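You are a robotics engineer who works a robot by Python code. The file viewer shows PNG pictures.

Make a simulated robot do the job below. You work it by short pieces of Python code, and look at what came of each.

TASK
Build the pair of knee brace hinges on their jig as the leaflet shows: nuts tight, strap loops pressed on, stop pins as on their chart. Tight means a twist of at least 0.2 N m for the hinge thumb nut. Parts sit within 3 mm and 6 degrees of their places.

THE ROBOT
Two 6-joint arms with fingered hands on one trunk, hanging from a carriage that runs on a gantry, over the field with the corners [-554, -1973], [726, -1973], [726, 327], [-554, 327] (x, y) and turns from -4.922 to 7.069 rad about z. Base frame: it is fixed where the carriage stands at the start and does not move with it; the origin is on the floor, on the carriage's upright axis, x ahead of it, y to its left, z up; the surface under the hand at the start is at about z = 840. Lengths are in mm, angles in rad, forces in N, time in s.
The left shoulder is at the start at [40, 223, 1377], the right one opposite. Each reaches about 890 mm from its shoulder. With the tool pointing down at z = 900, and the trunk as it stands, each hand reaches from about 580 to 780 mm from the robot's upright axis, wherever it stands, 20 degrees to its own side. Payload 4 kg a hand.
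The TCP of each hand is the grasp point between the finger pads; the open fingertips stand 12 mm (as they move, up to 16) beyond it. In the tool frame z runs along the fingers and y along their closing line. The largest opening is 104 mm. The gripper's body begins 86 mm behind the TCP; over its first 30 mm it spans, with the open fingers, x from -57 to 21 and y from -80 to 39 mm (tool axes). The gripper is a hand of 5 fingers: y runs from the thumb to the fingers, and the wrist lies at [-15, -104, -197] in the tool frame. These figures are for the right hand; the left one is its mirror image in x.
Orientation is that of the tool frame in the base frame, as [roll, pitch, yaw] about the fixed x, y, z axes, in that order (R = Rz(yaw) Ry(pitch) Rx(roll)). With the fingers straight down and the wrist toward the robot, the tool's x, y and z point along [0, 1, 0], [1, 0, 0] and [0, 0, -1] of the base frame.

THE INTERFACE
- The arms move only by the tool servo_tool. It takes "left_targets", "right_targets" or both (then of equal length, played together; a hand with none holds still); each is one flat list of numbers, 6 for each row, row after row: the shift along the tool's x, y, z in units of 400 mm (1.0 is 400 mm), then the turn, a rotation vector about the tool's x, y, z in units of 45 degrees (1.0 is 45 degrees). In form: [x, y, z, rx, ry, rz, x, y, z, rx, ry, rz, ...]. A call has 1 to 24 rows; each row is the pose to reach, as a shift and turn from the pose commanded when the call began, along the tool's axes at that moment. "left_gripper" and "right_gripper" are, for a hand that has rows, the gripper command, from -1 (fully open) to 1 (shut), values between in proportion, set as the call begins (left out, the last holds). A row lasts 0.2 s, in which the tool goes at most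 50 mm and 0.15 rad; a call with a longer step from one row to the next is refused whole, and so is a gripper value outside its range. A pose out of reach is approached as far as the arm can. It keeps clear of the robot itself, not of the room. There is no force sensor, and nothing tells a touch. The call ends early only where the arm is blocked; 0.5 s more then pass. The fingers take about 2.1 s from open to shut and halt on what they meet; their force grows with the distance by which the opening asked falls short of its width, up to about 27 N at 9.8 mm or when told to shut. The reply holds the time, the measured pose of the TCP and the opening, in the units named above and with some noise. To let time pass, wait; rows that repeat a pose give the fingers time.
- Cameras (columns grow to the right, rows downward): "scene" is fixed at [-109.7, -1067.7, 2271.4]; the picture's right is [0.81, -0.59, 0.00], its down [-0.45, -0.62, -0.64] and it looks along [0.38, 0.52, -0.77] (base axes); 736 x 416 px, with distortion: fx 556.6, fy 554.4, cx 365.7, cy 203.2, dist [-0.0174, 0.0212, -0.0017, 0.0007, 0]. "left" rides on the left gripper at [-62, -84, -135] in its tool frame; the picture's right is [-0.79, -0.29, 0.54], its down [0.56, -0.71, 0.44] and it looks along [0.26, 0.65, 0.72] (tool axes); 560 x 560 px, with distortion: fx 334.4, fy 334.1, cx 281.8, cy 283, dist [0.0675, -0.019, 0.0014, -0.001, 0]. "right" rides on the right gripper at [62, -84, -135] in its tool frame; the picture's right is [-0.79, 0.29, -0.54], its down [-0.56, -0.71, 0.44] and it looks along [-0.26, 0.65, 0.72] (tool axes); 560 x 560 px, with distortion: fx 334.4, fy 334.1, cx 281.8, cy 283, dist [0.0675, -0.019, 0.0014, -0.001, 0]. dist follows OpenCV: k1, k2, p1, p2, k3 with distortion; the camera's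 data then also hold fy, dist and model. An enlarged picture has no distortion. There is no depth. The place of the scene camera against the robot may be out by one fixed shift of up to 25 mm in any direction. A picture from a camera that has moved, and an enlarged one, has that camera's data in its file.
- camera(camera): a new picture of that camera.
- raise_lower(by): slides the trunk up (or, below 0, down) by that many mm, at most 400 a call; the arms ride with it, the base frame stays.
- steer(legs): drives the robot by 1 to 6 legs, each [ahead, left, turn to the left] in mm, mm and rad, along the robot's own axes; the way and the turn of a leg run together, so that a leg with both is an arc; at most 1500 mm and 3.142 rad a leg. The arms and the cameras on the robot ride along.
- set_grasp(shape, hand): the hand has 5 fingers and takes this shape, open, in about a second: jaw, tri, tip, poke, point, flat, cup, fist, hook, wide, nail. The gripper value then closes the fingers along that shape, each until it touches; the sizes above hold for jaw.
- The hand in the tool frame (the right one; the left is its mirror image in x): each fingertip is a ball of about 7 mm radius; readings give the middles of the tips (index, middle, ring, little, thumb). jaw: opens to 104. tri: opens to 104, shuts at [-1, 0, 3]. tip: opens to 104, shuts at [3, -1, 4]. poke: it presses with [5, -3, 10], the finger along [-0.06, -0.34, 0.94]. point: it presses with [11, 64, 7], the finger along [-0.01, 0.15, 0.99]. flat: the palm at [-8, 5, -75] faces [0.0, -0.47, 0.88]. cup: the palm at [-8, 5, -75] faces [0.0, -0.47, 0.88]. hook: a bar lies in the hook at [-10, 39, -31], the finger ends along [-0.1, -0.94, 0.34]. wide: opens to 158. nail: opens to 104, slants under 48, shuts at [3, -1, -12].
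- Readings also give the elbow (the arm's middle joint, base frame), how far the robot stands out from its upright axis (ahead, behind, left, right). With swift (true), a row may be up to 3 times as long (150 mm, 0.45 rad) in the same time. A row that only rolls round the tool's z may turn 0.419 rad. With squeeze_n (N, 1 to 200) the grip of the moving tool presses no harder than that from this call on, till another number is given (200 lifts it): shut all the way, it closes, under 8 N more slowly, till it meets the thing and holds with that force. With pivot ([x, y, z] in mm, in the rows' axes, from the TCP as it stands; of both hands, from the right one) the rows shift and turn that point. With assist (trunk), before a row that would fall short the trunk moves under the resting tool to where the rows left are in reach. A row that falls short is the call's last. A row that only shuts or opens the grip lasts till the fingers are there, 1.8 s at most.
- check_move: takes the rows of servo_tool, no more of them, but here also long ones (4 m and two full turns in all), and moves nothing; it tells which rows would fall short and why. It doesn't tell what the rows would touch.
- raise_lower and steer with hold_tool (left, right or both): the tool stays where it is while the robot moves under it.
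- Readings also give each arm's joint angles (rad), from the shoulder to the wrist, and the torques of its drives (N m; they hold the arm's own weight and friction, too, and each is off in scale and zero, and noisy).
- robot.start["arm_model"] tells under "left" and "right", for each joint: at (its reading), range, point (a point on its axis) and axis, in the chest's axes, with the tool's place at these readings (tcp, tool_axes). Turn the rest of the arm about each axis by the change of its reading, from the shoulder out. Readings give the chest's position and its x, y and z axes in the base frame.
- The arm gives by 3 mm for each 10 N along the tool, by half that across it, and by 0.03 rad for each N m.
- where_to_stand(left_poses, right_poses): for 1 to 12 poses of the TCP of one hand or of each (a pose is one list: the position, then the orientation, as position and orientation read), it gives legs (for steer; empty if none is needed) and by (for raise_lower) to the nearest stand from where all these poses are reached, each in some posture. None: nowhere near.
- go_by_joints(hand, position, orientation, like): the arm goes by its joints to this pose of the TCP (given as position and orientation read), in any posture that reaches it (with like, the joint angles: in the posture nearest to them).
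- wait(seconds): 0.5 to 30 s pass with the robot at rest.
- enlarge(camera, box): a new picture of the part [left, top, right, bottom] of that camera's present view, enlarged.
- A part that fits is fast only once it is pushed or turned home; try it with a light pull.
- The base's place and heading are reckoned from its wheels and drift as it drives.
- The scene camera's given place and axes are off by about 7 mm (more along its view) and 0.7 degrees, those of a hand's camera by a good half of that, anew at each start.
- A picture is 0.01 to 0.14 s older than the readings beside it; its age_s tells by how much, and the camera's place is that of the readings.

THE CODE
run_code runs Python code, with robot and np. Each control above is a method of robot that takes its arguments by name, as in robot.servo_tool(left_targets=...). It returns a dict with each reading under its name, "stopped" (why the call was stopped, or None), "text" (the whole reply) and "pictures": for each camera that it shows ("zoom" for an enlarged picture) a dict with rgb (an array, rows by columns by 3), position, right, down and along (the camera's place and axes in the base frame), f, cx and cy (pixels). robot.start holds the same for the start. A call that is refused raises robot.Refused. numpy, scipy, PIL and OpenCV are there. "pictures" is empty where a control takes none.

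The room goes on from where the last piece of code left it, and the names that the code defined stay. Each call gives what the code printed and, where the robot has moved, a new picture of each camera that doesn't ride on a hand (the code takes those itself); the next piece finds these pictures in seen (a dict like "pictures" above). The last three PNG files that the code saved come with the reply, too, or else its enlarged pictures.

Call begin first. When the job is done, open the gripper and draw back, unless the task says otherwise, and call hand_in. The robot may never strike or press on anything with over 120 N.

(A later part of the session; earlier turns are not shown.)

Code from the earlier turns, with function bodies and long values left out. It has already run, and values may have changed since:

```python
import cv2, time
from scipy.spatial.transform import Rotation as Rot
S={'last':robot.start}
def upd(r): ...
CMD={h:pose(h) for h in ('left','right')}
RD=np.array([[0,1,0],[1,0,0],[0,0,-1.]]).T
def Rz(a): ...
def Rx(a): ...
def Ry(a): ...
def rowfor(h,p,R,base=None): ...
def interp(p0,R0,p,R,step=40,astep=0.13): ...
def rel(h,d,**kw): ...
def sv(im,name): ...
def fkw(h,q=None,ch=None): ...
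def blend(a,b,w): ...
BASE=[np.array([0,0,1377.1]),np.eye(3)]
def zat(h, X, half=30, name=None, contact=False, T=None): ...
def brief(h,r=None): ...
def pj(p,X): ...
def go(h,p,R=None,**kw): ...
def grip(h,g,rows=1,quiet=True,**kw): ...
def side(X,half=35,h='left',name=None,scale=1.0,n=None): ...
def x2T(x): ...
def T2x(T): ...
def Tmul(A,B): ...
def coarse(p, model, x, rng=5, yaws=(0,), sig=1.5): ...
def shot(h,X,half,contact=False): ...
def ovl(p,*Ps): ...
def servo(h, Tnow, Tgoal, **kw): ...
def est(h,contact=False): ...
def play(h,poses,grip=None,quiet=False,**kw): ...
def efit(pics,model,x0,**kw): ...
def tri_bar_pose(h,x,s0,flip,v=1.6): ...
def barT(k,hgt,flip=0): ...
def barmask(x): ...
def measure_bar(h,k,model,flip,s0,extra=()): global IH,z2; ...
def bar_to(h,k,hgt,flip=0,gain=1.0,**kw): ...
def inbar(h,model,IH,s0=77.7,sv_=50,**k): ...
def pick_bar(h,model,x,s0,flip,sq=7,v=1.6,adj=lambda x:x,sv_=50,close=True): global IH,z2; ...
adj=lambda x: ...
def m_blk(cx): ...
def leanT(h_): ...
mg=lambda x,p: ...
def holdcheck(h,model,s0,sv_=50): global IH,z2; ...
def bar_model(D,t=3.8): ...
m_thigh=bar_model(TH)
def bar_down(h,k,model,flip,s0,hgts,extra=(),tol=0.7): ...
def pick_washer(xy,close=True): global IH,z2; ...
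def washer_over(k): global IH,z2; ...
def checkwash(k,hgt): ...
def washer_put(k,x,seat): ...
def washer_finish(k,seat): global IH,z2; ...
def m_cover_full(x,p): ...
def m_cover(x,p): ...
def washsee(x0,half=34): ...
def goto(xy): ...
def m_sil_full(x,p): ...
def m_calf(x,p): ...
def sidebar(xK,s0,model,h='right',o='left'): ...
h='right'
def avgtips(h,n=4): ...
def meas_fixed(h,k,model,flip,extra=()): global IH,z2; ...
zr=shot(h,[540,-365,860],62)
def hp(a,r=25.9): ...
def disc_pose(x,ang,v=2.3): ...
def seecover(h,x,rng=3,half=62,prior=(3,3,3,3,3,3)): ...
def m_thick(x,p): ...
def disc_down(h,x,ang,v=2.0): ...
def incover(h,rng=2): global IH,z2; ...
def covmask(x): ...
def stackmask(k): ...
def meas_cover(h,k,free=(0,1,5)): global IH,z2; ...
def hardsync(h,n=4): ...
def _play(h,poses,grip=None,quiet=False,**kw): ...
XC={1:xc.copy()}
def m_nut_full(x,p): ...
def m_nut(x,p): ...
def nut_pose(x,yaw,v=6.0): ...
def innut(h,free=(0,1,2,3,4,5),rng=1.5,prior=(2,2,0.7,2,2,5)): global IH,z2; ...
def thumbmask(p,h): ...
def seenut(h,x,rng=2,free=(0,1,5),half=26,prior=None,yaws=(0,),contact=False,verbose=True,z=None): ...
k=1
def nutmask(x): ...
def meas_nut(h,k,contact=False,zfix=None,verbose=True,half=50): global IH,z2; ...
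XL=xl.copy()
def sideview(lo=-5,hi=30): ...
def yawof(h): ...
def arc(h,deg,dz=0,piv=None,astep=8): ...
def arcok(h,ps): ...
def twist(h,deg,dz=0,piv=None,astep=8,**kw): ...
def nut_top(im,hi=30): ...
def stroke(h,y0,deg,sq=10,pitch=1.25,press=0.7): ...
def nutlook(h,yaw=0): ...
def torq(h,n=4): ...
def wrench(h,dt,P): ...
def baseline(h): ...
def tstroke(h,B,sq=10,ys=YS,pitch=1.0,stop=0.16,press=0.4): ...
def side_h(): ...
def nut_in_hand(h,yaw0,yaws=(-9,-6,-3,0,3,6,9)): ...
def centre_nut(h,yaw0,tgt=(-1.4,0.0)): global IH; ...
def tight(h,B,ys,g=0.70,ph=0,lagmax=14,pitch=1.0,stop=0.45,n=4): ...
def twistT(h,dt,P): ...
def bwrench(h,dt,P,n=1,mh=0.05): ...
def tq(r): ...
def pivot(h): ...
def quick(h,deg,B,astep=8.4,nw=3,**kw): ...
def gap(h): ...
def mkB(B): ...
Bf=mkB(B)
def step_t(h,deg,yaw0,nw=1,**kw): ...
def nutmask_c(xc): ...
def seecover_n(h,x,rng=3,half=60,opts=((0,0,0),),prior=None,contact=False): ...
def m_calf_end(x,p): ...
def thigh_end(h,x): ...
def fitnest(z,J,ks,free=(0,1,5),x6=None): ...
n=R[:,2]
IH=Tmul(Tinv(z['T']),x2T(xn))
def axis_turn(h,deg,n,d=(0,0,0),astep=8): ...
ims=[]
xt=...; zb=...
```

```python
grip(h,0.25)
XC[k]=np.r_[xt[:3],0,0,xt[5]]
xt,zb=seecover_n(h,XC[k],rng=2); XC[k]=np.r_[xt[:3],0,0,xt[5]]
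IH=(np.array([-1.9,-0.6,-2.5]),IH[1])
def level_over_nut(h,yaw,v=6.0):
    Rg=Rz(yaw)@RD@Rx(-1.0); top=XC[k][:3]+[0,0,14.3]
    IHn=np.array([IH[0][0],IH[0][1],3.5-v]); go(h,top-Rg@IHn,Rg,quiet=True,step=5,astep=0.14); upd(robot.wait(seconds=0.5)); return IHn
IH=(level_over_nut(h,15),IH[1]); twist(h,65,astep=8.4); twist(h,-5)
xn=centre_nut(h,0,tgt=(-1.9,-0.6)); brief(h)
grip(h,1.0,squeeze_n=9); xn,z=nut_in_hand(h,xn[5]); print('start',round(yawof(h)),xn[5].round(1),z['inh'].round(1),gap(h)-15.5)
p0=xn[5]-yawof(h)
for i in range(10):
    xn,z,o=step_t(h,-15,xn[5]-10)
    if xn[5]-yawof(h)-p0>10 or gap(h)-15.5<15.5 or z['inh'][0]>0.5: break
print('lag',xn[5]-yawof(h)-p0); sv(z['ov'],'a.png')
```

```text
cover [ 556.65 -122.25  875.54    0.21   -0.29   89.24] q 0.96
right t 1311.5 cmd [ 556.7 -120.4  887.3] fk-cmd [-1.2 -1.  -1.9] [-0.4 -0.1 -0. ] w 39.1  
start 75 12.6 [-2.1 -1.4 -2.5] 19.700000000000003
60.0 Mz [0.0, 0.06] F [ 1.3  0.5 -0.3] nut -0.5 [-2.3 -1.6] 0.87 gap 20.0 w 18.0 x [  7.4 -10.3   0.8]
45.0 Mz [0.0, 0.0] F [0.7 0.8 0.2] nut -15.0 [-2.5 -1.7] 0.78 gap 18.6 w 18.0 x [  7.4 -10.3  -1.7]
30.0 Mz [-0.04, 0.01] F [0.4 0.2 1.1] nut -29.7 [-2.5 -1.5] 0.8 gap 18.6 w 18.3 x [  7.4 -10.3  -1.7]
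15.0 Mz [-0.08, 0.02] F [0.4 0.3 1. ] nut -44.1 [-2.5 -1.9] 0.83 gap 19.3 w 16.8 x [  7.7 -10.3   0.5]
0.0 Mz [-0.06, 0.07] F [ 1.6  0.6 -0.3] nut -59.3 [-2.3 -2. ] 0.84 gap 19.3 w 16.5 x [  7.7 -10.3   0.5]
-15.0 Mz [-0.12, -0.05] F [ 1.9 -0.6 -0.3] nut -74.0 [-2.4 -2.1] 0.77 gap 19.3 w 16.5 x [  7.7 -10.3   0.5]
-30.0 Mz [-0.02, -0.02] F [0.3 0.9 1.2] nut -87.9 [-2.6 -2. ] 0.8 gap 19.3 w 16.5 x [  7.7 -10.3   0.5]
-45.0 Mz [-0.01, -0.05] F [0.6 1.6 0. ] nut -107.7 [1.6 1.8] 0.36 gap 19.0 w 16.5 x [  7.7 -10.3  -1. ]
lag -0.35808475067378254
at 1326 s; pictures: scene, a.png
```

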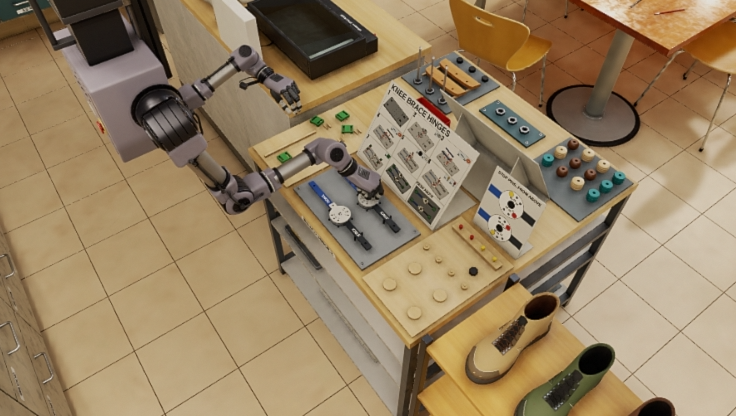

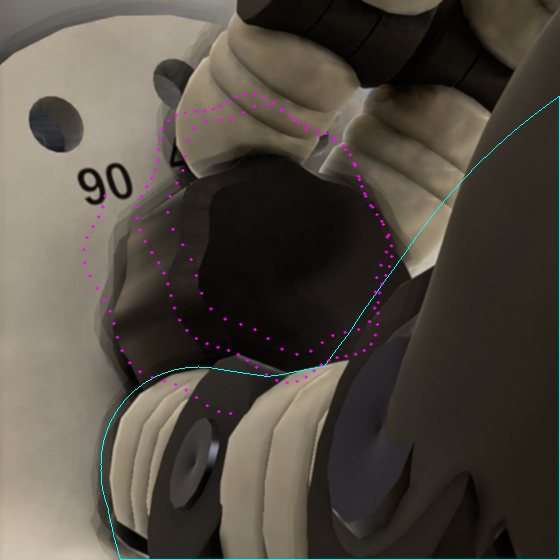

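```python
def nut_in_hand(h,yaw0,yaws=(-9,-6,-3,0,3,6,9),rng=1.8):
    T=est(h); x0=T2x(Tmul(T,IH)); x0[3:5]=0; x0[5]=yaw0
    xn,z=seenut(h,x0,rng=rng,free=(0,1,5),yaws=yaws,verbose=False); z['inh']=T[1].T@(xn[:3]-T[0]); return xn,z
xn,z=nut_in_hand(h,-102); print(xn[5],S['q'],z['inh'])
for i in range(4):
    xn,z,o=step_t(h,-15,xn[5]-9)
    if xn[5]-yawof(h)-p0>12 or gap(h)-15.5<16 or z['inh'][0]>0.5: break
print('lag',xn[5]-yawof(h)-p0); b=z['ov']
grip(h,0.25); ph,a,z=nutlook(h); XL=XL; a=side_h()
sv(np.hstack([b,a]),'a.png'); brief(h)
```

```text
-97.15216810189035 0.4536082474226804 [-1.406  0.125 -2.487]
-60.0 Mz [-0.12, -0.04] F [0.1 1.5 1.2] nut -111.8 [-0.1 -0.2] 0.5 gap 19.0 w 16.5 x [  7.7 -10.3  -1. ]
-75.0 Mz [-0.02, -0.04] F [0.6 2.4 0.2] nut -131.0 [-3.  -1.1] 0.85 gap 17.7 w 18.1 x [  6.8 -10.3   0.2]
-90.0 Mz [-0.02, -0.09] F [-1.   0.6  1.7] nut -137.3 [-2.3 -0.7] 0.56 gap 13.9 w 16.5 x [ 5.8 -9.6  0. ]
lag 15.056126335920311
side top 18.18 nut-cover [ 0.91 -0.34 13.73] phase 43.5 cover yaw 88.41 nut-pivot [-1.31 -0.03 -1.05]
left cover shift [-0.16  2.11] top 17.15
right t 1335.6 cmd [ 559.  -119.6  887.3] fk-cmd [ 0.4 -0.1 -0.5] [-0.3 -0.4  0.1] w 39.0
at 1336 s; pictures: scene, a.png
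```

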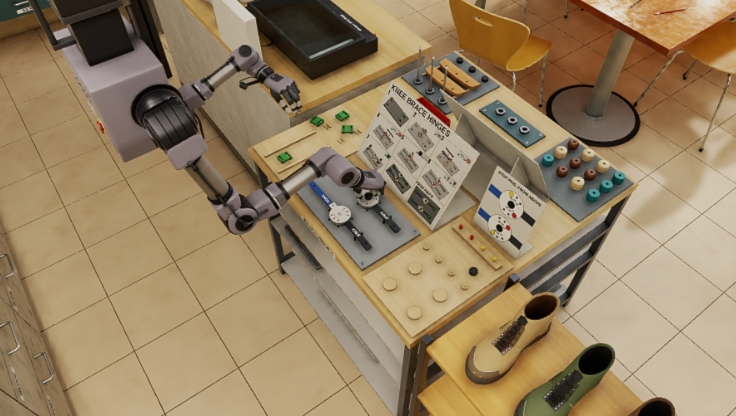

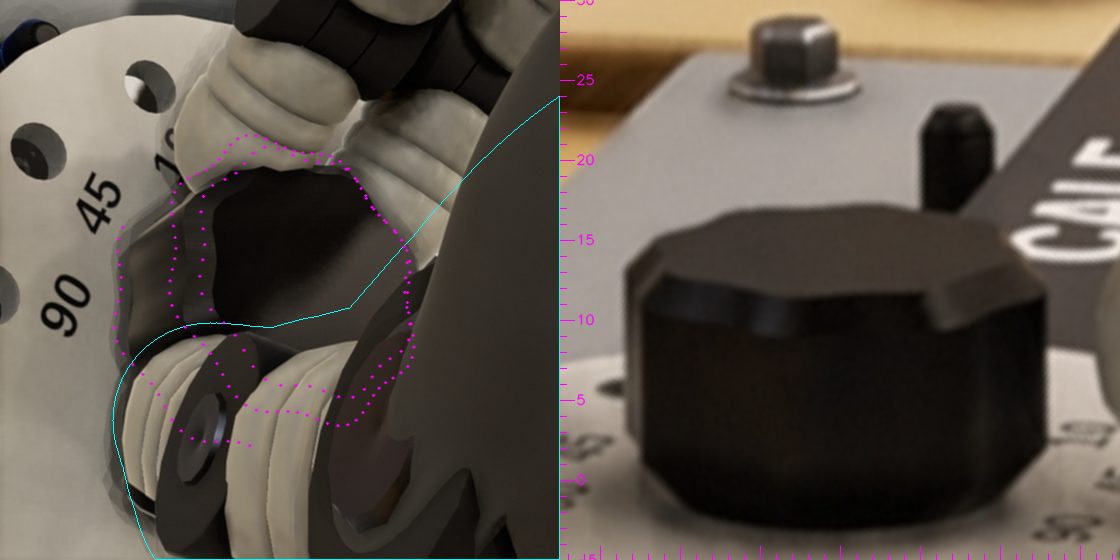

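```python
def step2(h,deg,yaw0,n=4):
    r=play(h,arc(h,deg,0,None,8.4),quiet=True); L=[tq(r)]
    for i in range(n-1): L.append(tq(upd(robot.wait(seconds=0.5))))
    b=Bf(yawof(h)); W,s=bwrench(h,np.mean(L,0)-b,pivot(h),n); W0,_=bwrench(h,L[0]-b,pivot(h))
    xn,z=nut_in_hand(h,yaw0+deg*0.7,yaws=(-3,-1.5,0,1.5,3),rng=1.2)
    print(round(yawof(h),1),'Mz first',W0[5].round(2),'mean',W[5].round(3),'F',W[:3].round(1),'nut',round(xn[5],1),z['inh'][:2].round(1),'q',round(S['q'],2),'G',round(gap(h)-15.5,1),'w',r[h+'_width'])
    return xn,z,W[5]
def regrip(h,yaw,ph,g,tgt=(-1.9,-0.6)):
    if S['last'][h+'_width']<30: grip(h,0.25)
    twist(h,yaw+5-yawof(h),astep=8.4); twist(h,-5)
    xn=centre_nut(h,ph,tgt=tgt); grip(h,g,squeeze_n=200); xn,z=nut_in_hand(h,xn[5]); print('start',round(yawof(h),1),'nut',xn[5].round(1),z['inh'].round(1),'q',round(S['q'],2),'G',round(gap(h)-15.5,1),'w',S['last'][h+'_width']); return xn
xn=regrip(h,43.5,43.5,0.76); p0=xn[5]-yawof(h); G0=gap(h)
for i in range(8):
    xn,z,m=step2(h,-5,xn[5])
    if xn[5]-yawof(h)-p0>8 or gap(h)<G0-2.2 or z['inh'][0]>0.5 or m<-0.3: break
print('lag',xn[5]-yawof(h)-p0); sv(z['ov'],'a.png')
```

```text
start 43.5 nut 43.2 [-2.1 -0.2 -2.5] q 0.84 G 18.3 w 18.0
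38.5 Mz first -0.02 mean -0.039 F [ 0.6 -0.5 -0.3] nut 41.7 [-2.5 -0.3] q 0.79 G 14.1 w 18.5
lag 3.480326267913199
at 1344 s; pictures: scene, a.png
```

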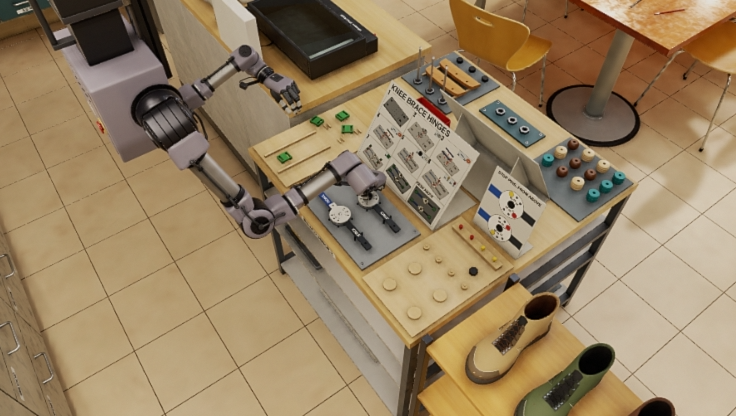

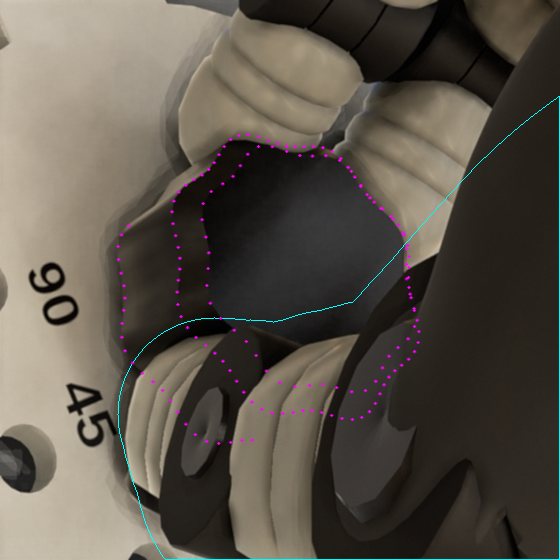

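```python
grip(h,0.25)
xn=regrip(h,42,41.7,0.78); p0=xn[5]-yawof(h); G0=gap(h)
xn,z,m=step2(h,-0.01,xn[5])
for i in range(10):
    xn,z,m=step2(h,-1,xn[5])
    if xn[5]-yawof(h)-p0>8 or gap(h)<G0-2.2 or z['inh'][0]>0.5 or m<-0.35: break
print('lag',xn[5]-yawof(h)-p0); print(S['last']['right_fingertips']); sv(z['ov'],'a.png')
```

```text
start 42.0 nut 41.8 [-2.2 -0.5 -2.5] q 0.81 G 15.8 w 17.6
42.0 Mz first 0.02 mean -0.005 F [ 0.  -0.2  0.4] nut 41.7 [-2.2 -0.5] q 0.85 G 15.8 w 17.4
41.0 Mz first -0.09 mean -0.058 F [-0.1 -0.   0.4] nut 41.5 [-2.3 -0.5] q 0.87 G 15.8 w 17.4
40.0 Mz first -0.1 mean -0.055 F [-0.3  0.1  0.5] nut 40.6 [-2.2 -0.5] q 0.8 G 16.0 w 17.4
39.0 Mz first -0.05 mean -0.035 F [ 0.2  0.  -0.1] nut 40.3 [-2.3 -0.5] q 0.84 G 16.0 w 16.4
38.0 Mz first -0.16 mean -0.108 F [0.1 0.2 0. ] nut 39.3 [-2.3 -0.4] q 0.86 G 15.8 w 16.8
37.0 Mz first -0.07 mean -0.075 F [-0.3 -0.1  0.1] nut 38.7 [-2.4 -0.3] q 0.88 G 15.8 w 17.2
36.0 Mz first -0.14 mean -0.075 F [-0.3  0.1  0. ] nut 37.8 [-2.4 -0.3] q 0.9 G 15.8 w 17.2
35.0 Mz first -0.1 mean -0.065 F [-0.   0.  -0.3] nut 36.9 [-2.4 -0.3] q 0.88 G 15.8 w 17.2
34.0 Mz first -0.18 mean -0.105 F [-0.3  0.1 -0. ] nut 35.2 [-2.2 -0.4] q 0.89 G 15.8 w 17.2
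33.0 Mz first -0.12 mean -0.101 F [-0.1  0.1  0.3] nut 34.5 [-2.4 -0.5] q 0.9 G 15.8 w 17.4
32.0 Mz first -0.16 mean -0.084 F [ 0.1 -0.3  0.1] nut 34.3 [-2.6 -0.4] q 0.9 G 16.1 w 17.4
lag 2.5765198932228657
[[6.6, 13.8, 4.3], [-10.3, 14.4, 4.2], [-26.4, -5.3, -65.1], [-43.2, -6.6, -71.3], [-1.4, -17.5, 2.8]]
at 1372 s; pictures: scene, a.png
```

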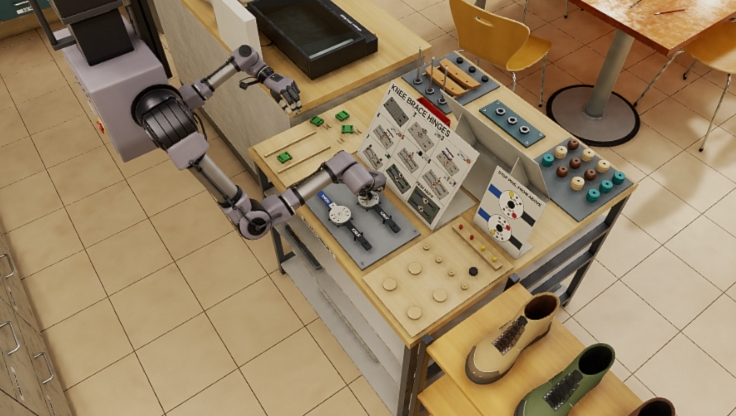

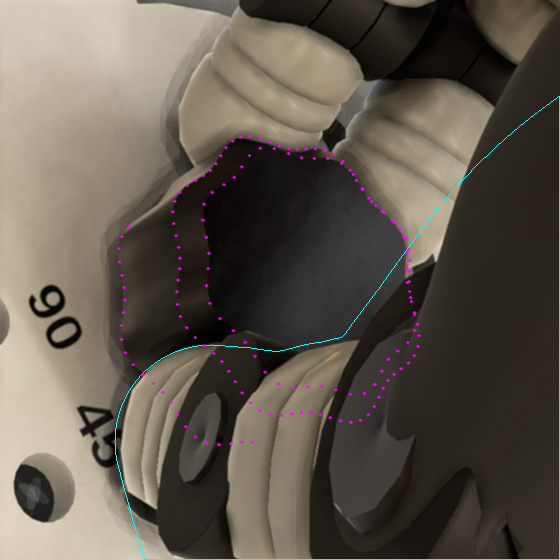

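```python
def step3(h,deg,yaw0,n=2,verbose=True):
    r=play(h,arc(h,deg,0,None,8.4),quiet=True); L=[tq(r)]
    for i in range(n-1): L.append(tq(upd(robot.wait(seconds=0.5))))
    b=Bf(yawof(h)); Ws=[bwrench(h,l-b,pivot(h))[0] for l in L]
    xn,z=nut_in_hand(h,yaw0+deg*0.7,yaws=(-1.5,0,1.5),rng=0.8)
    if verbose: print(round(yawof(h),1),'Mz',[float(W[5].round(2)) for W in Ws],'F',np.mean(Ws,0)[:3].round(1),'nut',round(xn[5],1),z['inh'][:2].round(1),'q',round(S['q'],2),'G',round(gap(h)-15.5,1),'w',r[h+'_width'])
    return xn,z,Ws[0][5]
Ms=[]
for i in range(16):
    xn,z,m=step3(h,-1.5,xn[5]); Ms.append(m)
    if xn[5]-yawof(h)-p0>10 or gap(h)<G0-2.2 or z['inh'][0]>0.5 or np.mean(Ms[-3:])<-0.33: break
print('lag',xn[5]-yawof(h)-p0); print(S['last']['right_fingertips']); sv(z['ov'],'a.png')
```

```text
30.5 Mz [-0.13, -0.08] F [-0.   0.2  0.2] nut 32.8 [-2.4 -0.5] q 0.85 G 15.3 w 17.4
29.0 Mz [-0.08, -0.07] F [ 0.4 -0.3  0.7] nut 30.8 [-2.3 -0.6] q 0.86 G 15.7 w 17.4
27.5 Mz [-0.1, -0.03] F [-0.3  0.1  0.9] nut 29.6 [-2.4 -0.6] q 0.9 G 15.7 w 17.4
26.0 Mz [-0.14, -0.12] F [ 0.1  0.1 -0.1] nut 28.3 [-2.4 -0.5] q 0.89 G 15.7 w 17.4
24.5 Mz [-0.13, -0.06] F [0.  0.1 0.3] nut 26.9 [-2.4 -0.5] q 0.87 G 15.7 w 17.4
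23.0 Mz [-0.06, -0.05] F [-0.   0.5  0. ] nut 25.6 [-2.5 -0.5] q 0.86 G 15.7 w 17.4
21.5 Mz [-0.14, -0.06] F [-0.1  0.2  0.1] nut 24.2 [-2.5 -0.5] q 0.87 G 15.7 w 17.4
20.0 Mz [-0.09, -0.08] F [-0.1  0.3  0.3] nut 22.9 [-2.5 -0.5] q 0.87 G 15.7 w 17.4
18.5 Mz [-0.07, -0.13] F [-0.3  0.1  0.1] nut 21.4 [-2.5 -0.5] q 0.86 G 15.7 w 17.4
17.0 Mz [-0.08, -0.13] F [-0.2  0.5  0.2] nut 20.1 [-2.5 -0.5] q 0.86 G 15.7 w 17.4
15.5 Mz [-0.19, -0.12] F [-0.2  0.3 -0. ] nut 18.8 [-2.6 -0.5] q 0.83 G 15.7 w 17.4
14.0 Mz [-0.08, -0.06] F [-0.3  0.   0.7] nut 17.3 [-2.6 -0.5] q 0.88 G 15.7 w 17.4
12.5 Mz [-0.12, -0.12] F [0.  0.  0.2] nut 16.0 [-2.6 -0.5] q 0.88 G 15.7 w 17.4
11.0 Mz [-0.12, -0.02] F [-1.7  0.4  0.9] nut 12.9 [-2.4 -0.5] q 0.9 G 15.7 w 17.4
9.5 Mz [-0.1, -0.02] F [-0.7  0.4  0.5] nut 12.6 [-2.5 -0.5] q 0.91 G 15.6 w 17.4
8.0 Mz [-0.19, -0.09] F [-0.8 -0.5  0.4] nut 11.8 [-2.6 -0.4] q 0.85 G 15.6 w 17.4
lag 3.991111990707947
[[6.6, 13.8, 4.3], [-10.3, 15.0, 3.9], [-26.4, -5.3, -65.1], [-43.2, -6.6, -71.3], [0.2, -16.7, 3.1]]
at 1387 s; pictures: scene, a.png
```

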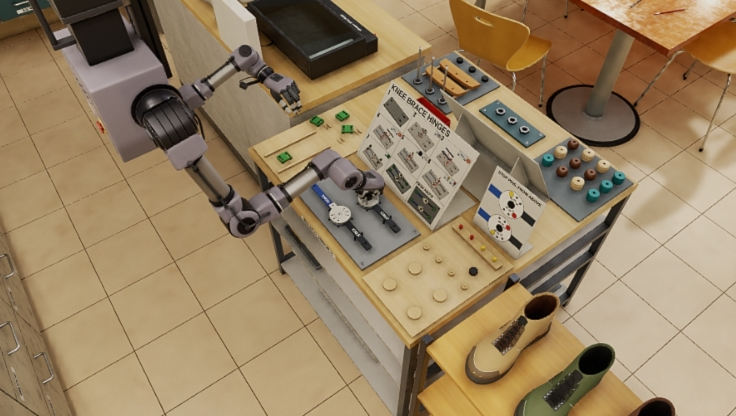

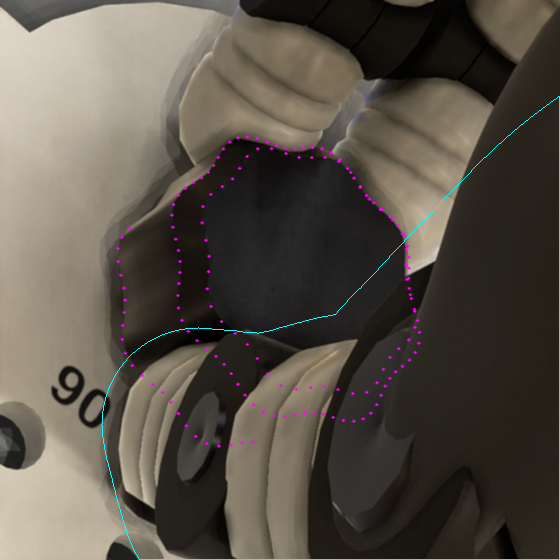

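```python
Ms=[]
for i in range(24):
    xn,z,m=step3(h,-2,xn[5]); Ms.append(m)
    if xn[5]-yawof(h)-p0>12 or gap(h)<G0-2.2 or z['inh'][0]>0.5 or np.mean(Ms[-3:])<-0.33: break
print('lag',xn[5]-yawof(h)-p0); print(S['last']['right_fingertips']); sv(z['ov'],'a.png')
```

```text
6.0 Mz [-0.1, -0.03] F [-2.2  0.9  0.6] nut 8.3 [-2.4 -0.5] q 0.89 G 15.6 w 17.5
4.0 Mz [-0.07, -0.12] F [-0.3  1.4  0.5] nut 7.7 [-2.7 -0.6] q 0.83 G 15.5 w 17.5
2.0 Mz [-0.17, -0.14] F [-0.5  0.4  0.3] nut 5.1 [-2.5 -0.6] q 0.88 G 15.5 w 17.4
-0.0 Mz [-0.05, -0.09] F [-0.7  0.8  1.5] nut 3.2 [-2.5 -0.6] q 0.83 G 15.9 w 17.4
-2.0 Mz [-0.05, -0.16] F [-0.1  0.6  0.1] nut 1.4 [-2.5 -0.6] q 0.92 G 15.9 w 17.4
-4.0 Mz [-0.17, -0.24] F [-0.2  0.4 -0.1] nut -0.3 [-2.5 -0.7] q 0.88 G 16.2 w 17.4
-6.0 Mz [-0.04, -0.03] F [-0.2 -0.8 -1.4] nut -1.5 [-2.4 -0.6] q 0.74 G 15.3 w 14.1
-8.0 Mz [-0.21, 0.0] F [-0.8 -0.1 -0.1] nut -1.0 [-2.7 -0.8] q 0.81 G 15.3 w 15.2
-10.0 Mz [-0.08, -0.12] F [-0.7 -0.4  0.2] nut -1.0 [-3.  -0.6] q 0.71 G 15.7 w 15.2
-12.0 Mz [-0.17, -0.1] F [ 0.9  0.4 -1. ] nut -2.8 [-2.7 -0.4] q 0.7 G 13.5 w 15.1
lag 9.46627158418257
[[7.0, 12.4, 3.0], [-10.2, 14.3, 3.6], [-26.4, -5.3, -65.1], [-43.2, -6.6, -71.3], [-1.0, -15.6, 2.9]]
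at 1397 s; pictures: scene, a.png
```

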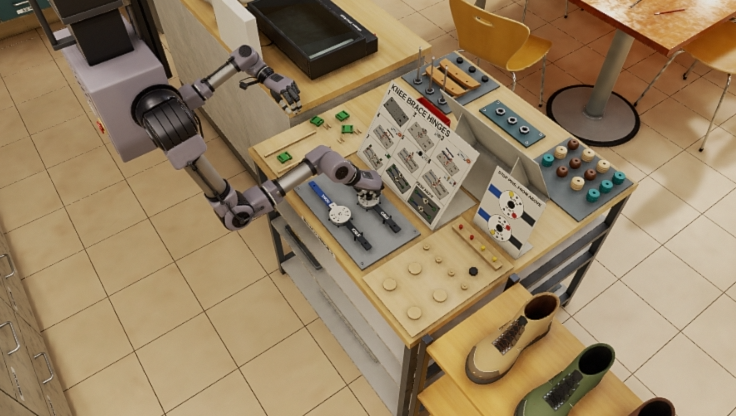

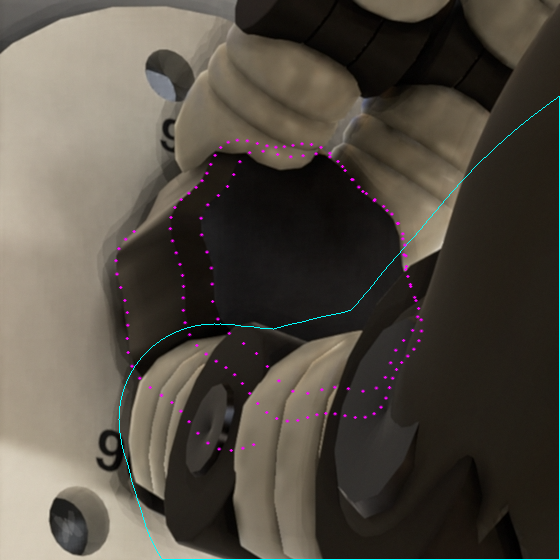

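```python
grip(h,0.25)
th=xn[5]%45
xn=regrip(h,th+45-17,th,0.80); p0=xn[5]-yawof(h); G0=gap(h)
Ms=[]
for i in range(24):
    xn,z,m=step3(h,-2,xn[5],n=3); Ms.append(m)
    if xn[5]-yawof(h)-p0>10 or gap(h)<G0-2.2 or z['inh'][0]>0.5 or np.mean(Ms[-3:])<-0.33: break
print('lag',xn[5]-yawof(h)-p0); print(S['last']['right_fingertips']); sv(z['ov'],'a.png')
```

```text
start 70.2 nut 43.7 [-3.  -0.7 -2.5] q 0.78 G 17.7 w 16.0
68.2 Mz [0.1, 0.04, 0.06] F [ 1.1 -0.6  0.4] nut 37.0 [-2.2 -0.2] q 0.62 G 17.7 w 16.0
66.2 Mz [0.01, 0.01, -0.0] F [ 1.4 -0.9  1.4] nut 35.4 [-2.1 -0.4] q 0.49 G 16.8 w 15.7
64.2 Mz [-0.1, -0.02, -0.04] F [ 0.4 -0.9  0.8] nut 33.6 [-2.3 -0.3] q 0.58 G 17.4 w 15.7
62.2 Mz [-0.05, -0.07, -0.06] F [ 2.6 -0.6 -0.1] nut 36.2 [-1.8  0.2] q 0.51 G 17.7 w 15.7
60.2 Mz [-0.14, -0.1, -0.12] F [ 2.2 -1.3 -0.2] nut 33.4 [-2.8 -0.7] q 0.63 G 17.1 w 15.9
58.2 Mz [-0.13, -0.13, -0.15] F [ 2.7 -1.6 -0.4] nut 32.3 [-2.5  0.3] q 0.54 G 17.8 w 15.8
56.2 Mz [-0.16, -0.09, -0.14] F [ 2.6 -1.7  0.6] nut 31.9 [-2.7 -0.4] q 0.44 G 18.1 w 15.9
54.2 Mz [-0.19, -0.13, -0.13] F [ 2.8 -1.7 -1. ] nut 31.2 [-3.5 -0.5] q 0.58 G 16.1 w 15.9
52.2 Mz [-0.17, -0.1, -0.2] F [ 2.4 -1.8  0.8] nut 33.7 [-3.5 -0.6] q 0.47 G 16.6 w 15.8
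50.2 Mz [-0.16, -0.16, -0.15] F [ 2.4 -1.7 -0.2] nut 36.6 [-3.3 -0.3] q 0.49 G 16.6 w 15.8
lag 12.942874274507346
[[7.1, 12.9, 4.4], [-9.8, 15.9, 3.7], [-27.2, -4.3, -66.3], [-42.5, -7.3, -70.9], [-0.3, -17.7, 2.8]]
at 1423 s; pictures: scene, a.png
```

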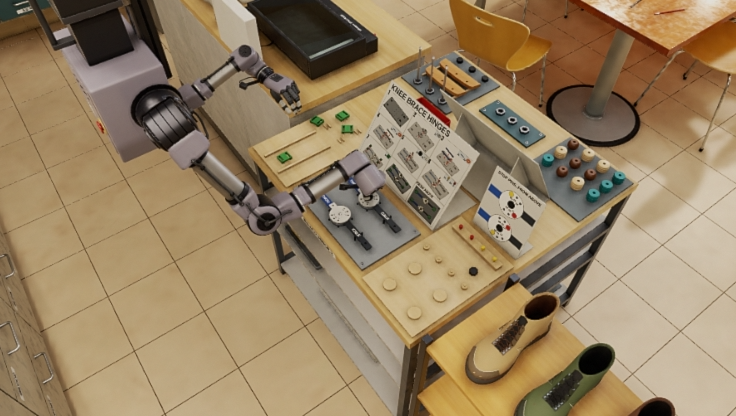

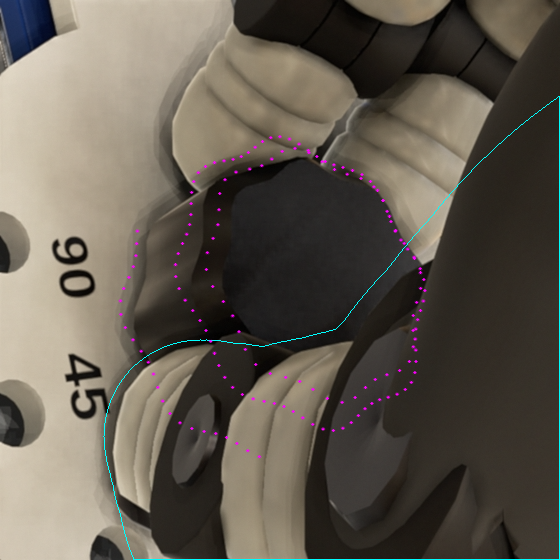

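```python
xt,zb=seecover_n(h,XC[k],rng=2,prior=[3,3,2,3,3,3]); print((xt-XC[k]).round(2)); brief(h)
best=None
for dy in range(-20,25,5):
    x0=T2x(Tmul(x2T(xt),(np.array([0,0,14.2]),np.eye(3)))); x0[5]=33+dy
    xx=efit([z],m_nut,x0,free=[0,1,5],search=(1.2,0.6,0.3),thr=2.0,verbose=False)
    if best is None or S['q']>best[0]: best=(S['q'],xx)
print(best); zl=side([556,-122,868],45)
sv(np.hstack([zb['ov'],ovl(z,m_nut(best[1],z)[0]),zl['up']]),'a.png')
```

```text
cover [ 557.64 -124.91  875.29    1.61   -0.26   87.77] q 0.95
[ 0.98 -2.66 -0.24  1.61 -0.26 -1.47]
right t 1423.3 cmd [ 555.7 -121.3  887.3] fk-cmd [-1.1  0.3 -0.8] [-0.3 -0.3  0.4] w 15.7  
(np.float64(0.8421052631578947), array([ 559.02 , -124.83 ,  889.487,    1.609,   -0.261,   40.578]))
at 1423 s; pictures: a.png
```

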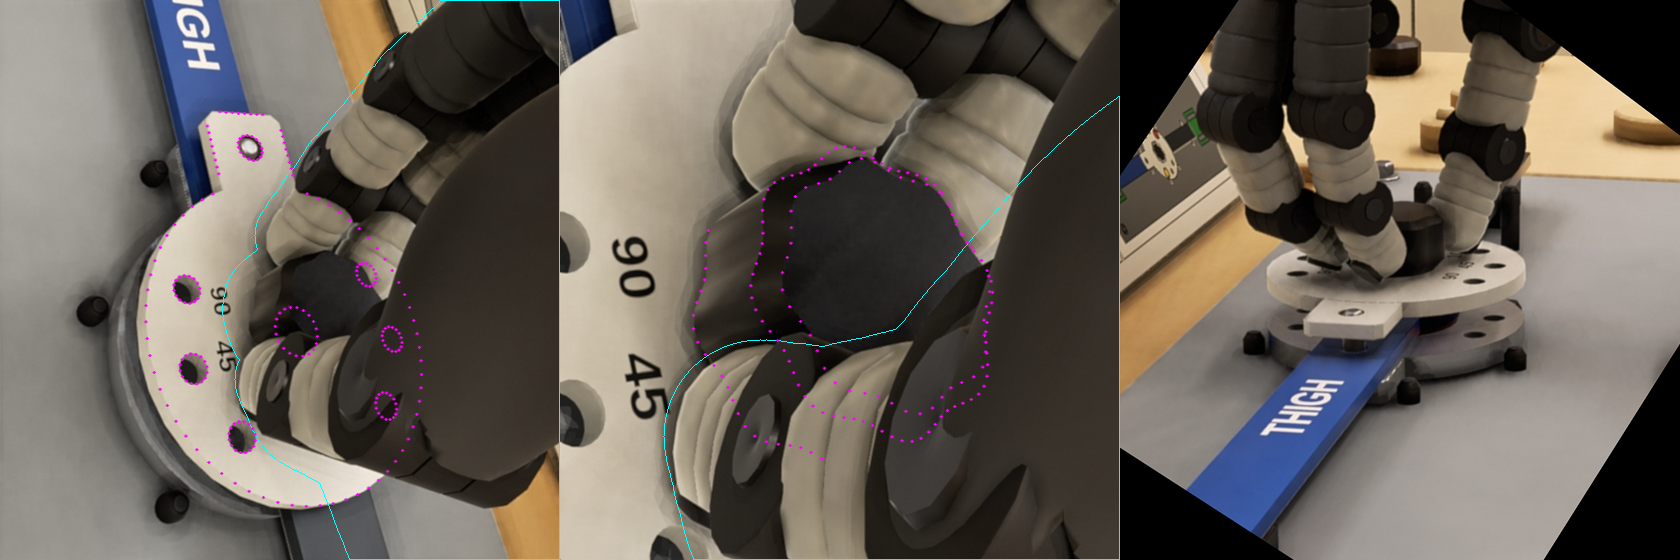

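```python
grip(h,0.6); grip(h,0.25); rel(h,[0,0,25],quiet=True,step=8); twist(h,-20)
xt,zb=seecover_n(h,XC[k],rng=2,prior=[3,3,2,3,3,3]); print((xt-XC[k]).round(2))
def rpy(R): return [float(v) for v in Rot.from_matrix(R).as_euler('xyz')]
P=np.array([556.8,-121.6,887.])
for ys in ([20,50,80],[-10,20,50],[40,70,100]):
  for yl,tl in ((-90,-25),(-70,-25),(-50,-20)):
    Rl=Rz(yl)@Ry(tl)@RD; pl=np.array([556.8,-121.6+88,864.7])-Rl@[-5,-3,10]
    r=robot.where_to_stand(right_poses=[[float(v) for v in P]+rpy(Rz(y)@RD) for y in ys],left_poses=[[float(v) for v in pl]+rpy(Rl),[float(v) for v in pl+[0,0,40]]+rpy(Rl)])
    print(ys,yl,tl,r['text'][:200])
sv(zb['ov'],'a.png')
```

```text
cover [ 555.96 -124.72  874.46    0.44    0.13   88.28] q 0.96
[-0.69 -2.47 -1.08  0.44  0.13 -0.96]
[20, 50, 80] -90 -25 legs: [[75.0, -75.0, 0.0], [0.0, 0.0, -0.262]]
by: -100.0
[20, 50, 80] -70 -25 legs: [[150.0, -150.0, 0.0], [0.0, 0.0, -0.262]]
by: 0.0
[20, 50, 80] -50 -20 legs: [[150.0, -225.0, 0.0]]
by: 100.0
[-10, 20, 50] -90 -25 legs: [[0.0, 0.0, -0.262]]
by: -300.0
[-10, 20, 50] -70 -25 legs: [[-75.0, -150.0, 0.0]]
by: -300.0
[-10, 20, 50] -50 -20 legs: [[150.0, -225.0, 0.0]]
by: 100.0
[40, 70, 100] -90 -25 legs: [[150.0, -225.0, 0.0]]
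by: 0.0
[40, 70, 100] -70 -25 legs: [[75.0, -225.0, 0.0]]
by: 0.0
[40, 70, 100] -50 -20 legs: [[75.0, -225.0, 0.0]]
by: 0.0
at 1430 s; pictures: scene, a.png
```

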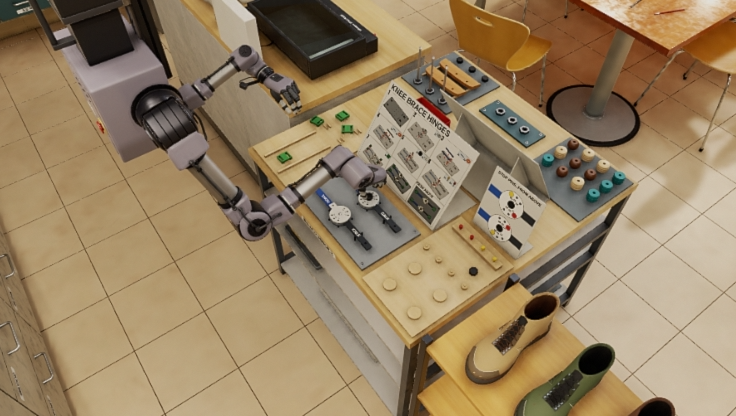

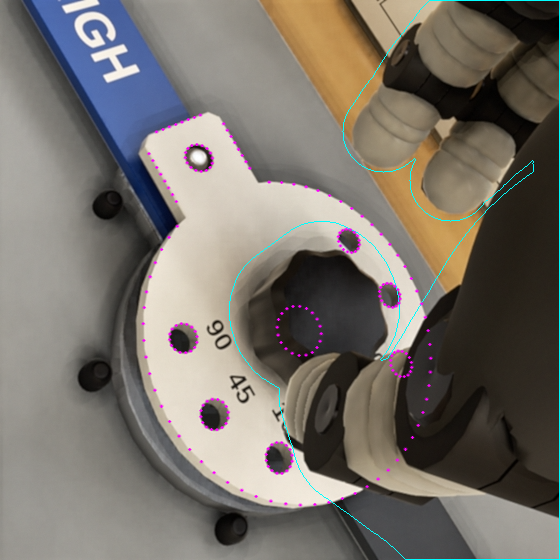

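```python
rel(h,[0,0,50],quiet=True); twist(h,70-yawof(h),piv=CMD[h][0])
go(h,np.r_[BASE[0][:2]+[456,-250],965],quiet=True)
upd(robot.set_grasp(shape='poke',hand='left')); print(S['last']['left_fingertips'],S['last']['left_width'])
RL=Rz(-70)@Ry(-25)@RD
go('left',np.r_[BASE[0][:2]+[456,70],965],RL,quiet=True)
goto([101,-10])
go(h,[556.8,-121.6,935],quiet=True)
PK=np.array([-5,-3,10.])
go('left',np.array([556.8,-121.6+90,905])-RL@PK,RL,quiet=True); upd(robot.wait(seconds=0.5))
brief('left'); brief(h)
zl=shot('left',[556.8,-50,865],70); zr=shot(h,[556.8,-90,865],90)
sv(np.hstack([zl['rgb'],zr['rgb']]),'a.png'); print(arcok(h,arc(h,-40))[:150]); print(arcok(h,arc(h,30))[:150])
```

```text
[[-4.9, -3.7, 2.4], [9.3, -3.1, -45.3], [25.4, -7.2, -49.6], [41.9, -8.8, -56.5], [-14.8, 0.7, -34.8]] 0.0
base [ 101.5   -9.4 1377.1] 0.2
Traceback (most recent call last):
  File "code229", line 9, in <module>
    go('left',np.array([556.8,-121.6+90,905])-RL@PK,RL,quiet=True); upd(robot.wait(seconds=0.5))
    ~~^^^^^^^^^^^^^^^^^^^^^^^^^^^^^^^^^^^^^^^^^^^^^^^^^^^^^^^^^^^^
  File "code17", line 56, in go
    if not tx.startswith('every'): raise RuntimeError(tx[:420])
                                   ^^^^^^^^^^^^^^^^^^^^^^^^^^^^
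RuntimeError: left hand would fall short: row 2, 3 (row 2: the arm would meet the robot's body; short by 21.0 mm and 0.0 rad; another posture of the arm reaches the last pose; with assist the robot looks for a place from which the rows are in reach)
left fingertips at the last pose, as now bent (base frame): [[556.0, -30.0, 913.0], [562.0, -3.0, 957.0], [575.0, 9.0, 963.0], [588.0, 19.0, 968.0], [548.0, -11.0, 952.0]]
at 1440 s; pictures: scene
```

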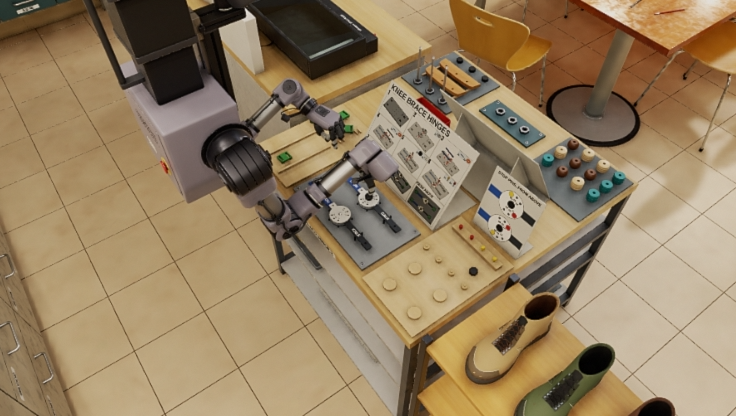

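```python
def can(h,p,R):
    ps=interp(*CMD[h],p,R,40,0.13); sel=ps if len(ps)<=24 else [ps[int(k)] for k in np.linspace(0,len(ps)-1,24)]; rows=[]
    for a,b in sel: rows+=rowfor(h,a,b)
    return robot.check_move(**{h+'_targets':[float(v) for v in rows]})['text'].split('\n')[0]
print(S['last']['left_elbow'],S['last']['right_elbow'])
for s_ in (90,110):
  for yl in (-70,-90,-110):
    for tl in (-25,-40):
        R_=Rz(yl)@Ry(tl)@RD; print(s_,yl,tl,can('left',np.array([556.8,-121.6+s_,864.7])-R_@PK,R_)[:170])
print(arcok(h,arc(h,-40))[:150]); print(arcok(h,arc(h,30))[:150])
```

```text
[198.5, 194.5, 1037.2] [229.7, -164.8, 1048.5]
90 -70 -25 left hand would fall short: row 3, 4 (row 3: the arm would meet the robot's body; short by 30.0 mm and 0.0 rad; another posture of the arm reaches the last pose; with ass
90 -70 -40 every row is in reach
90 -90 -25 left hand would fall short: row 4 (row 4: the arm would meet the robot's body; short by 34.0 mm and 0.087 rad; another posture of the arm reaches the last pose; with assi
90 -90 -40 every row is in reach
90 -110 -25 every row is in reach
90 -110 -40 every row is in reach
110 -70 -25 left hand would fall short: row 3 (row 3: the arm would meet the robot's body; short by 33.0 mm and 0.0 rad; another posture of the arm reaches the last pose; with assist
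110 -70 -40 every row is in reach
110 -90 -25 every row is in reach
110 -90 -40 every row is in reach
110 -110 -25 every row is in reach
110 -110 -40 every row is in reach
right hand would fall short: row 1, 2, 3, 4, 5 (row 1: the arm would meet the robot's body; short by 0.0 mm and 0.122 rad; another posture of the arm 
every row is in reach
right fingertips at the last pose, as now bent (base frame): [[543.0, -98.0, 928.0], [560.0, -95.0, 928.0], [582.0, -126.0, 987.
at 1440 s; pictures: scene
```

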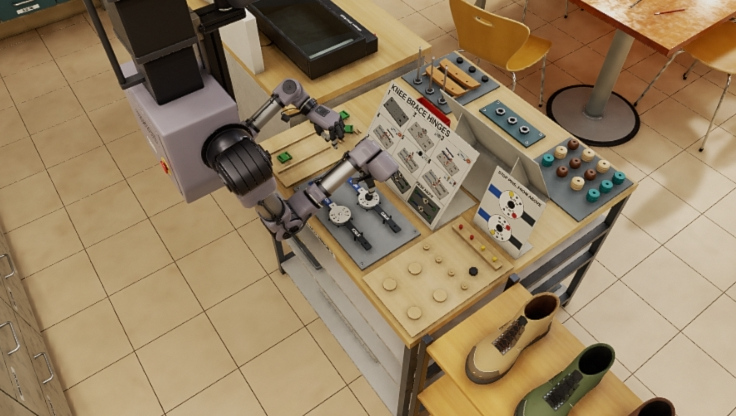

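```python
RL=Rz(-90)@Ry(-37)@RD
print(can('left',np.array([556.8,-121.6+90,862])-RL@PK,RL))
go('left',np.array([556.8,-121.6+90,895])-RL@PK,RL,quiet=True); upd(robot.wait(seconds=0.5))
brief('left')
zl=zat('left',[556.8,-70,868],70); zr=zat(h,[556.8,-90,865],90)
def mthigh_mid(x,p):
    P,Tn=m_thigh(x,p); c,R=x2T(x[:6]); s=(P-c)@R[:,0]; return P[(s>55)],Tn[(s>55)]
xT=np.r_[556.8,-121.6,864.9,0,0,88.8]
sv(np.hstack([ovl(zl,mthigh_mid(xT,zl)[0],m_cover(XC[k],zl)[0]),zr['rgb']]),'a.png')
```

```text
every row is in reach
left t 1442.3 cmd [561.8 -28.  904.8] fk-cmd [ 0.2  1.2 -0.5] [-0.2 -0.6 -0.3] w 0.0
at 1442 s; pictures: scene, a.png
```

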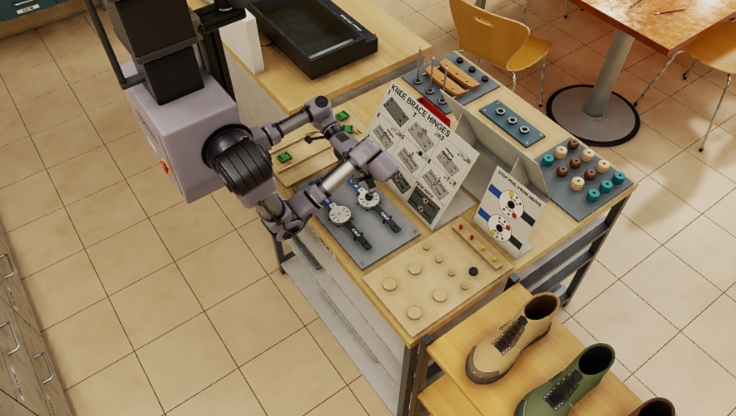

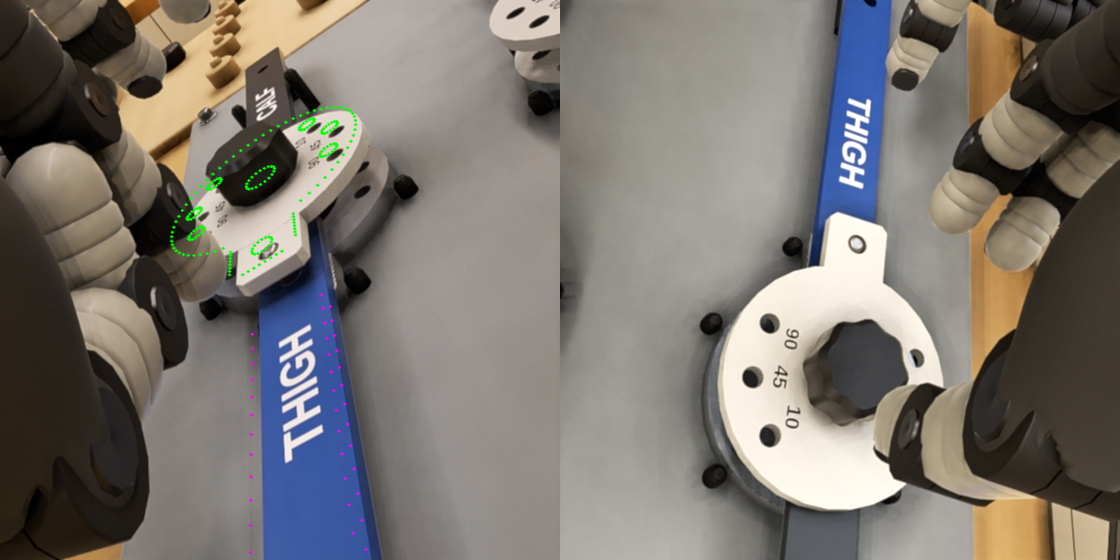

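```python
def left_cover(k,x0):
    zl=shot('left',x0[:3]+[0,8,0],55)
    for P in nutmask_c(x0+[-2,0,-2,0,0,0]): cv2.fillConvexPoly(zl['mask'],cv2.convexHull(pj(zl,P).astype(np.int32)),0)
    x=efit([zl],m_cover,coarse(zl,m_cover,x0,rng=5),search=(2,1,0.6,0.4),prior=[5,5,3,1,1,2]); zl['ov']=ovl(zl,m_cover(x,zl)[0]); return x,zl
xl,zl=left_cover(k,XC[k])
BALL=np.array([-4.9,-3.7,2.4])
def press_left(xl,s=88,depth=6.5):
    c,R=x2T(np.r_[xl[:3],0,0,xl[5]]); tgt=c+R@[s,0,-9.1+7]
    go('left',tgt+[0,0,4]-RL@BALL,RL,quiet=True,step=8); upd(robot.wait(seconds=0.5)); brief('left'); z0=fkw('left')[0][2]-CMD['left'][0][2]
    for dz in (-4,-2.5,-2.5,-2,-1.5,-1.5):
        rel('left',[0,0,dz],quiet=True,step=1.5); upd(robot.wait(seconds=0.5)); brief('left')
        if fkw('left')[0][2]-CMD['left'][0][2]-z0>4: break
press_left(xl)
xl2,zl2=left_cover(k,xl); zr=zat(h,[556.8,-60,865],60)
sv(np.hstack([zl['ov'],zl2['ov'],zr['rgb']]),'a.png'); print(S['last']['left_fingertips'][0])
```

```text
fit [ 555.95 -123.35  872.63    0.71    0.02   88.42] n 121 good 1.0 med 0.038
left t 1444.0 cmd [563.3 -36.9 878.7] fk-cmd [0.3 0.5 0. ] [-0.2 -0.6 -0.2] w 0.0  
left t 1445.4 cmd [563.3 -36.9 874.7] fk-cmd [ 0.1  0.6 -0.9] [-0.1 -0.7 -0.2] w 0.0  
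left t 1446.6 cmd [563.3 -36.9 872.2] fk-cmd [0.1 0.9 0. ] [-0.2 -0.7 -0.3] w 0.0  
left t 1448.0 cmd [563.3 -36.9 869.7] fk-cmd [0.3 0.6 0.6] [-0.2 -0.6 -0.3] w 0.0  
left t 1449.2 cmd [563.3 -36.9 867.7] fk-cmd [1.2 0.  3. ] [-0.4 -0.7 -0.2] w 0.0  
left t 1450.5 cmd [563.3 -36.9 866.2] fk-cmd [ 0.4 -0.1  3.3] [-0.4 -0.6 -0.3] w 0.0  
left t 1451.7 cmd [563.3 -36.9 864.7] fk-cmd [1.  0.6 3.5] [-0.5 -0.6 -0.4] w 0.0  
fit [ 555.88 -124.55  868.89    0.67   -0.23   88.43] n 99 good 1.0 med 0.042
[-6.4, 5.3, 5.1]
at 1452 s; pictures: scene, a.png
```

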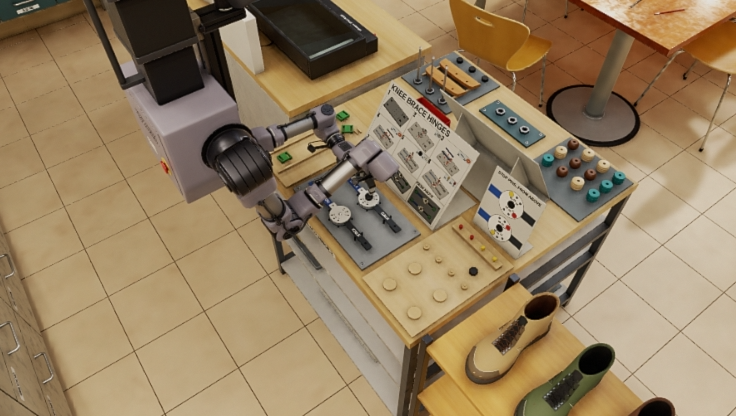

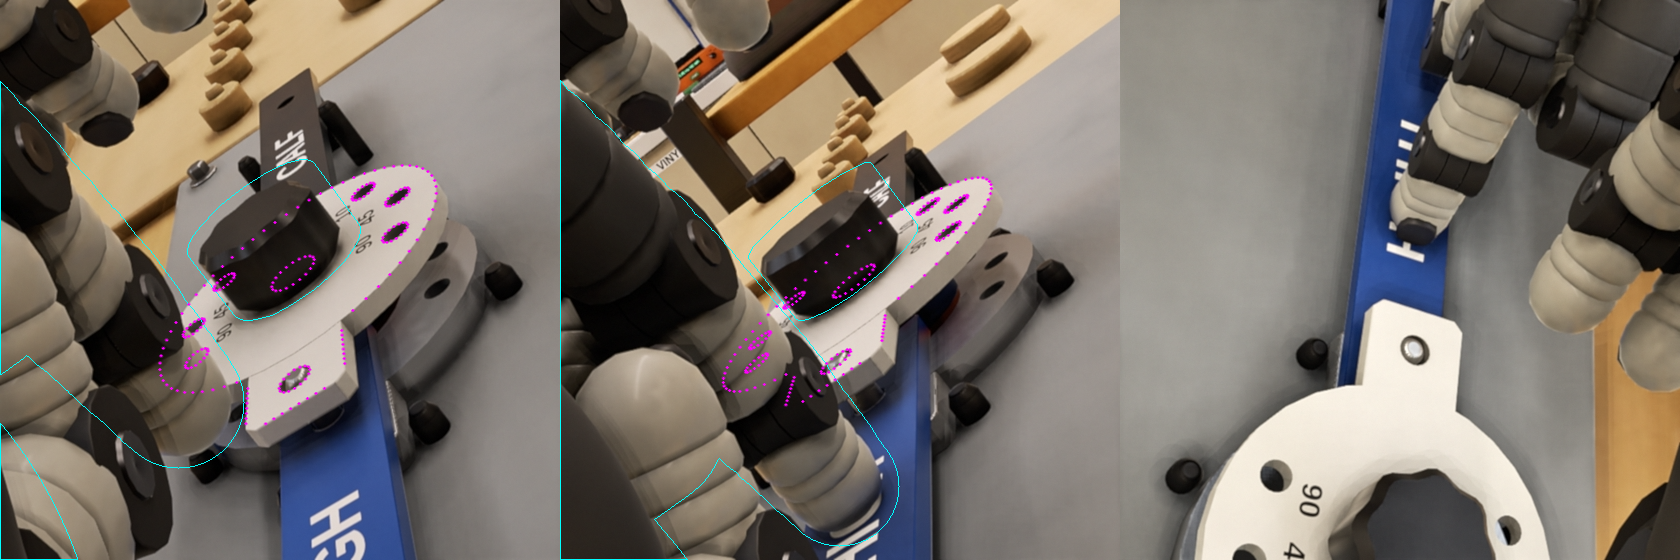

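```python
twist(h,20,piv=CMD[h][0])
xt,zb=seecover_n(h,XC[k],rng=4,prior=[3,3,2,3,3,3]); XC[k]=np.r_[xt[:3],0,0,xt[5]]
IH=(np.array([-1.9,-0.6,-2.5]),IH[1])
Rg=Rz(90)@RD@Rx(-1); go(h,XC[k][:3]+[0,0,14.3+20]-Rg@IH[0],Rg,quiet=True); upd(robot.wait(seconds=0.5))
xt,zb=seecover_n(h,XC[k],rng=2,prior=[3,3,2,3,3,3]); XC[k]=np.r_[xt[:3],0,0,xt[5]]
IH=(level_over_nut(h,90,v=5.6),IH[1]); brief(h)
for d in (-40,-30,-20,20,30,40): print(d,arcok(h,arc(h,d,astep=2.5))[:110].split('\n')[0])
zl=side(XC[k][:3]+[0,0,15],35)
sv(np.hstack([zb['ov'],zl['up']]),'a.png')
```

```text
cover [ 556.43 -122.36  876.35    0.81   -0.23   88.59] q 0.97
cover [ 556.7  -122.2   876.03    0.6    -0.29   88.49] q 0.99
right t 1457.9 cmd [ 554.8 -121.6  888.2] fk-cmd [-1.7 -2.1 -2.5] [-0.2 -0.5 -0.2] w 39.6  
-40 right hand would fall short: row 13, 14, 15, 16 (row 13: the arm would meet the robot's body; short by 0.0 mm 
-30 every row is in reach
-20 every row is in reach
20 every row is in reach
30 right hand would fall short: row 12 (row 12: joint 5 at its end (1 is at the shoulder); short by 2.0 mm and 0.
40 right hand would fall short: row 12, 13, 14, 15, 16 (row 12: joint 5 at its end (1 is at the shoulder); short
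at 1458 s; pictures: scene, a.png
```

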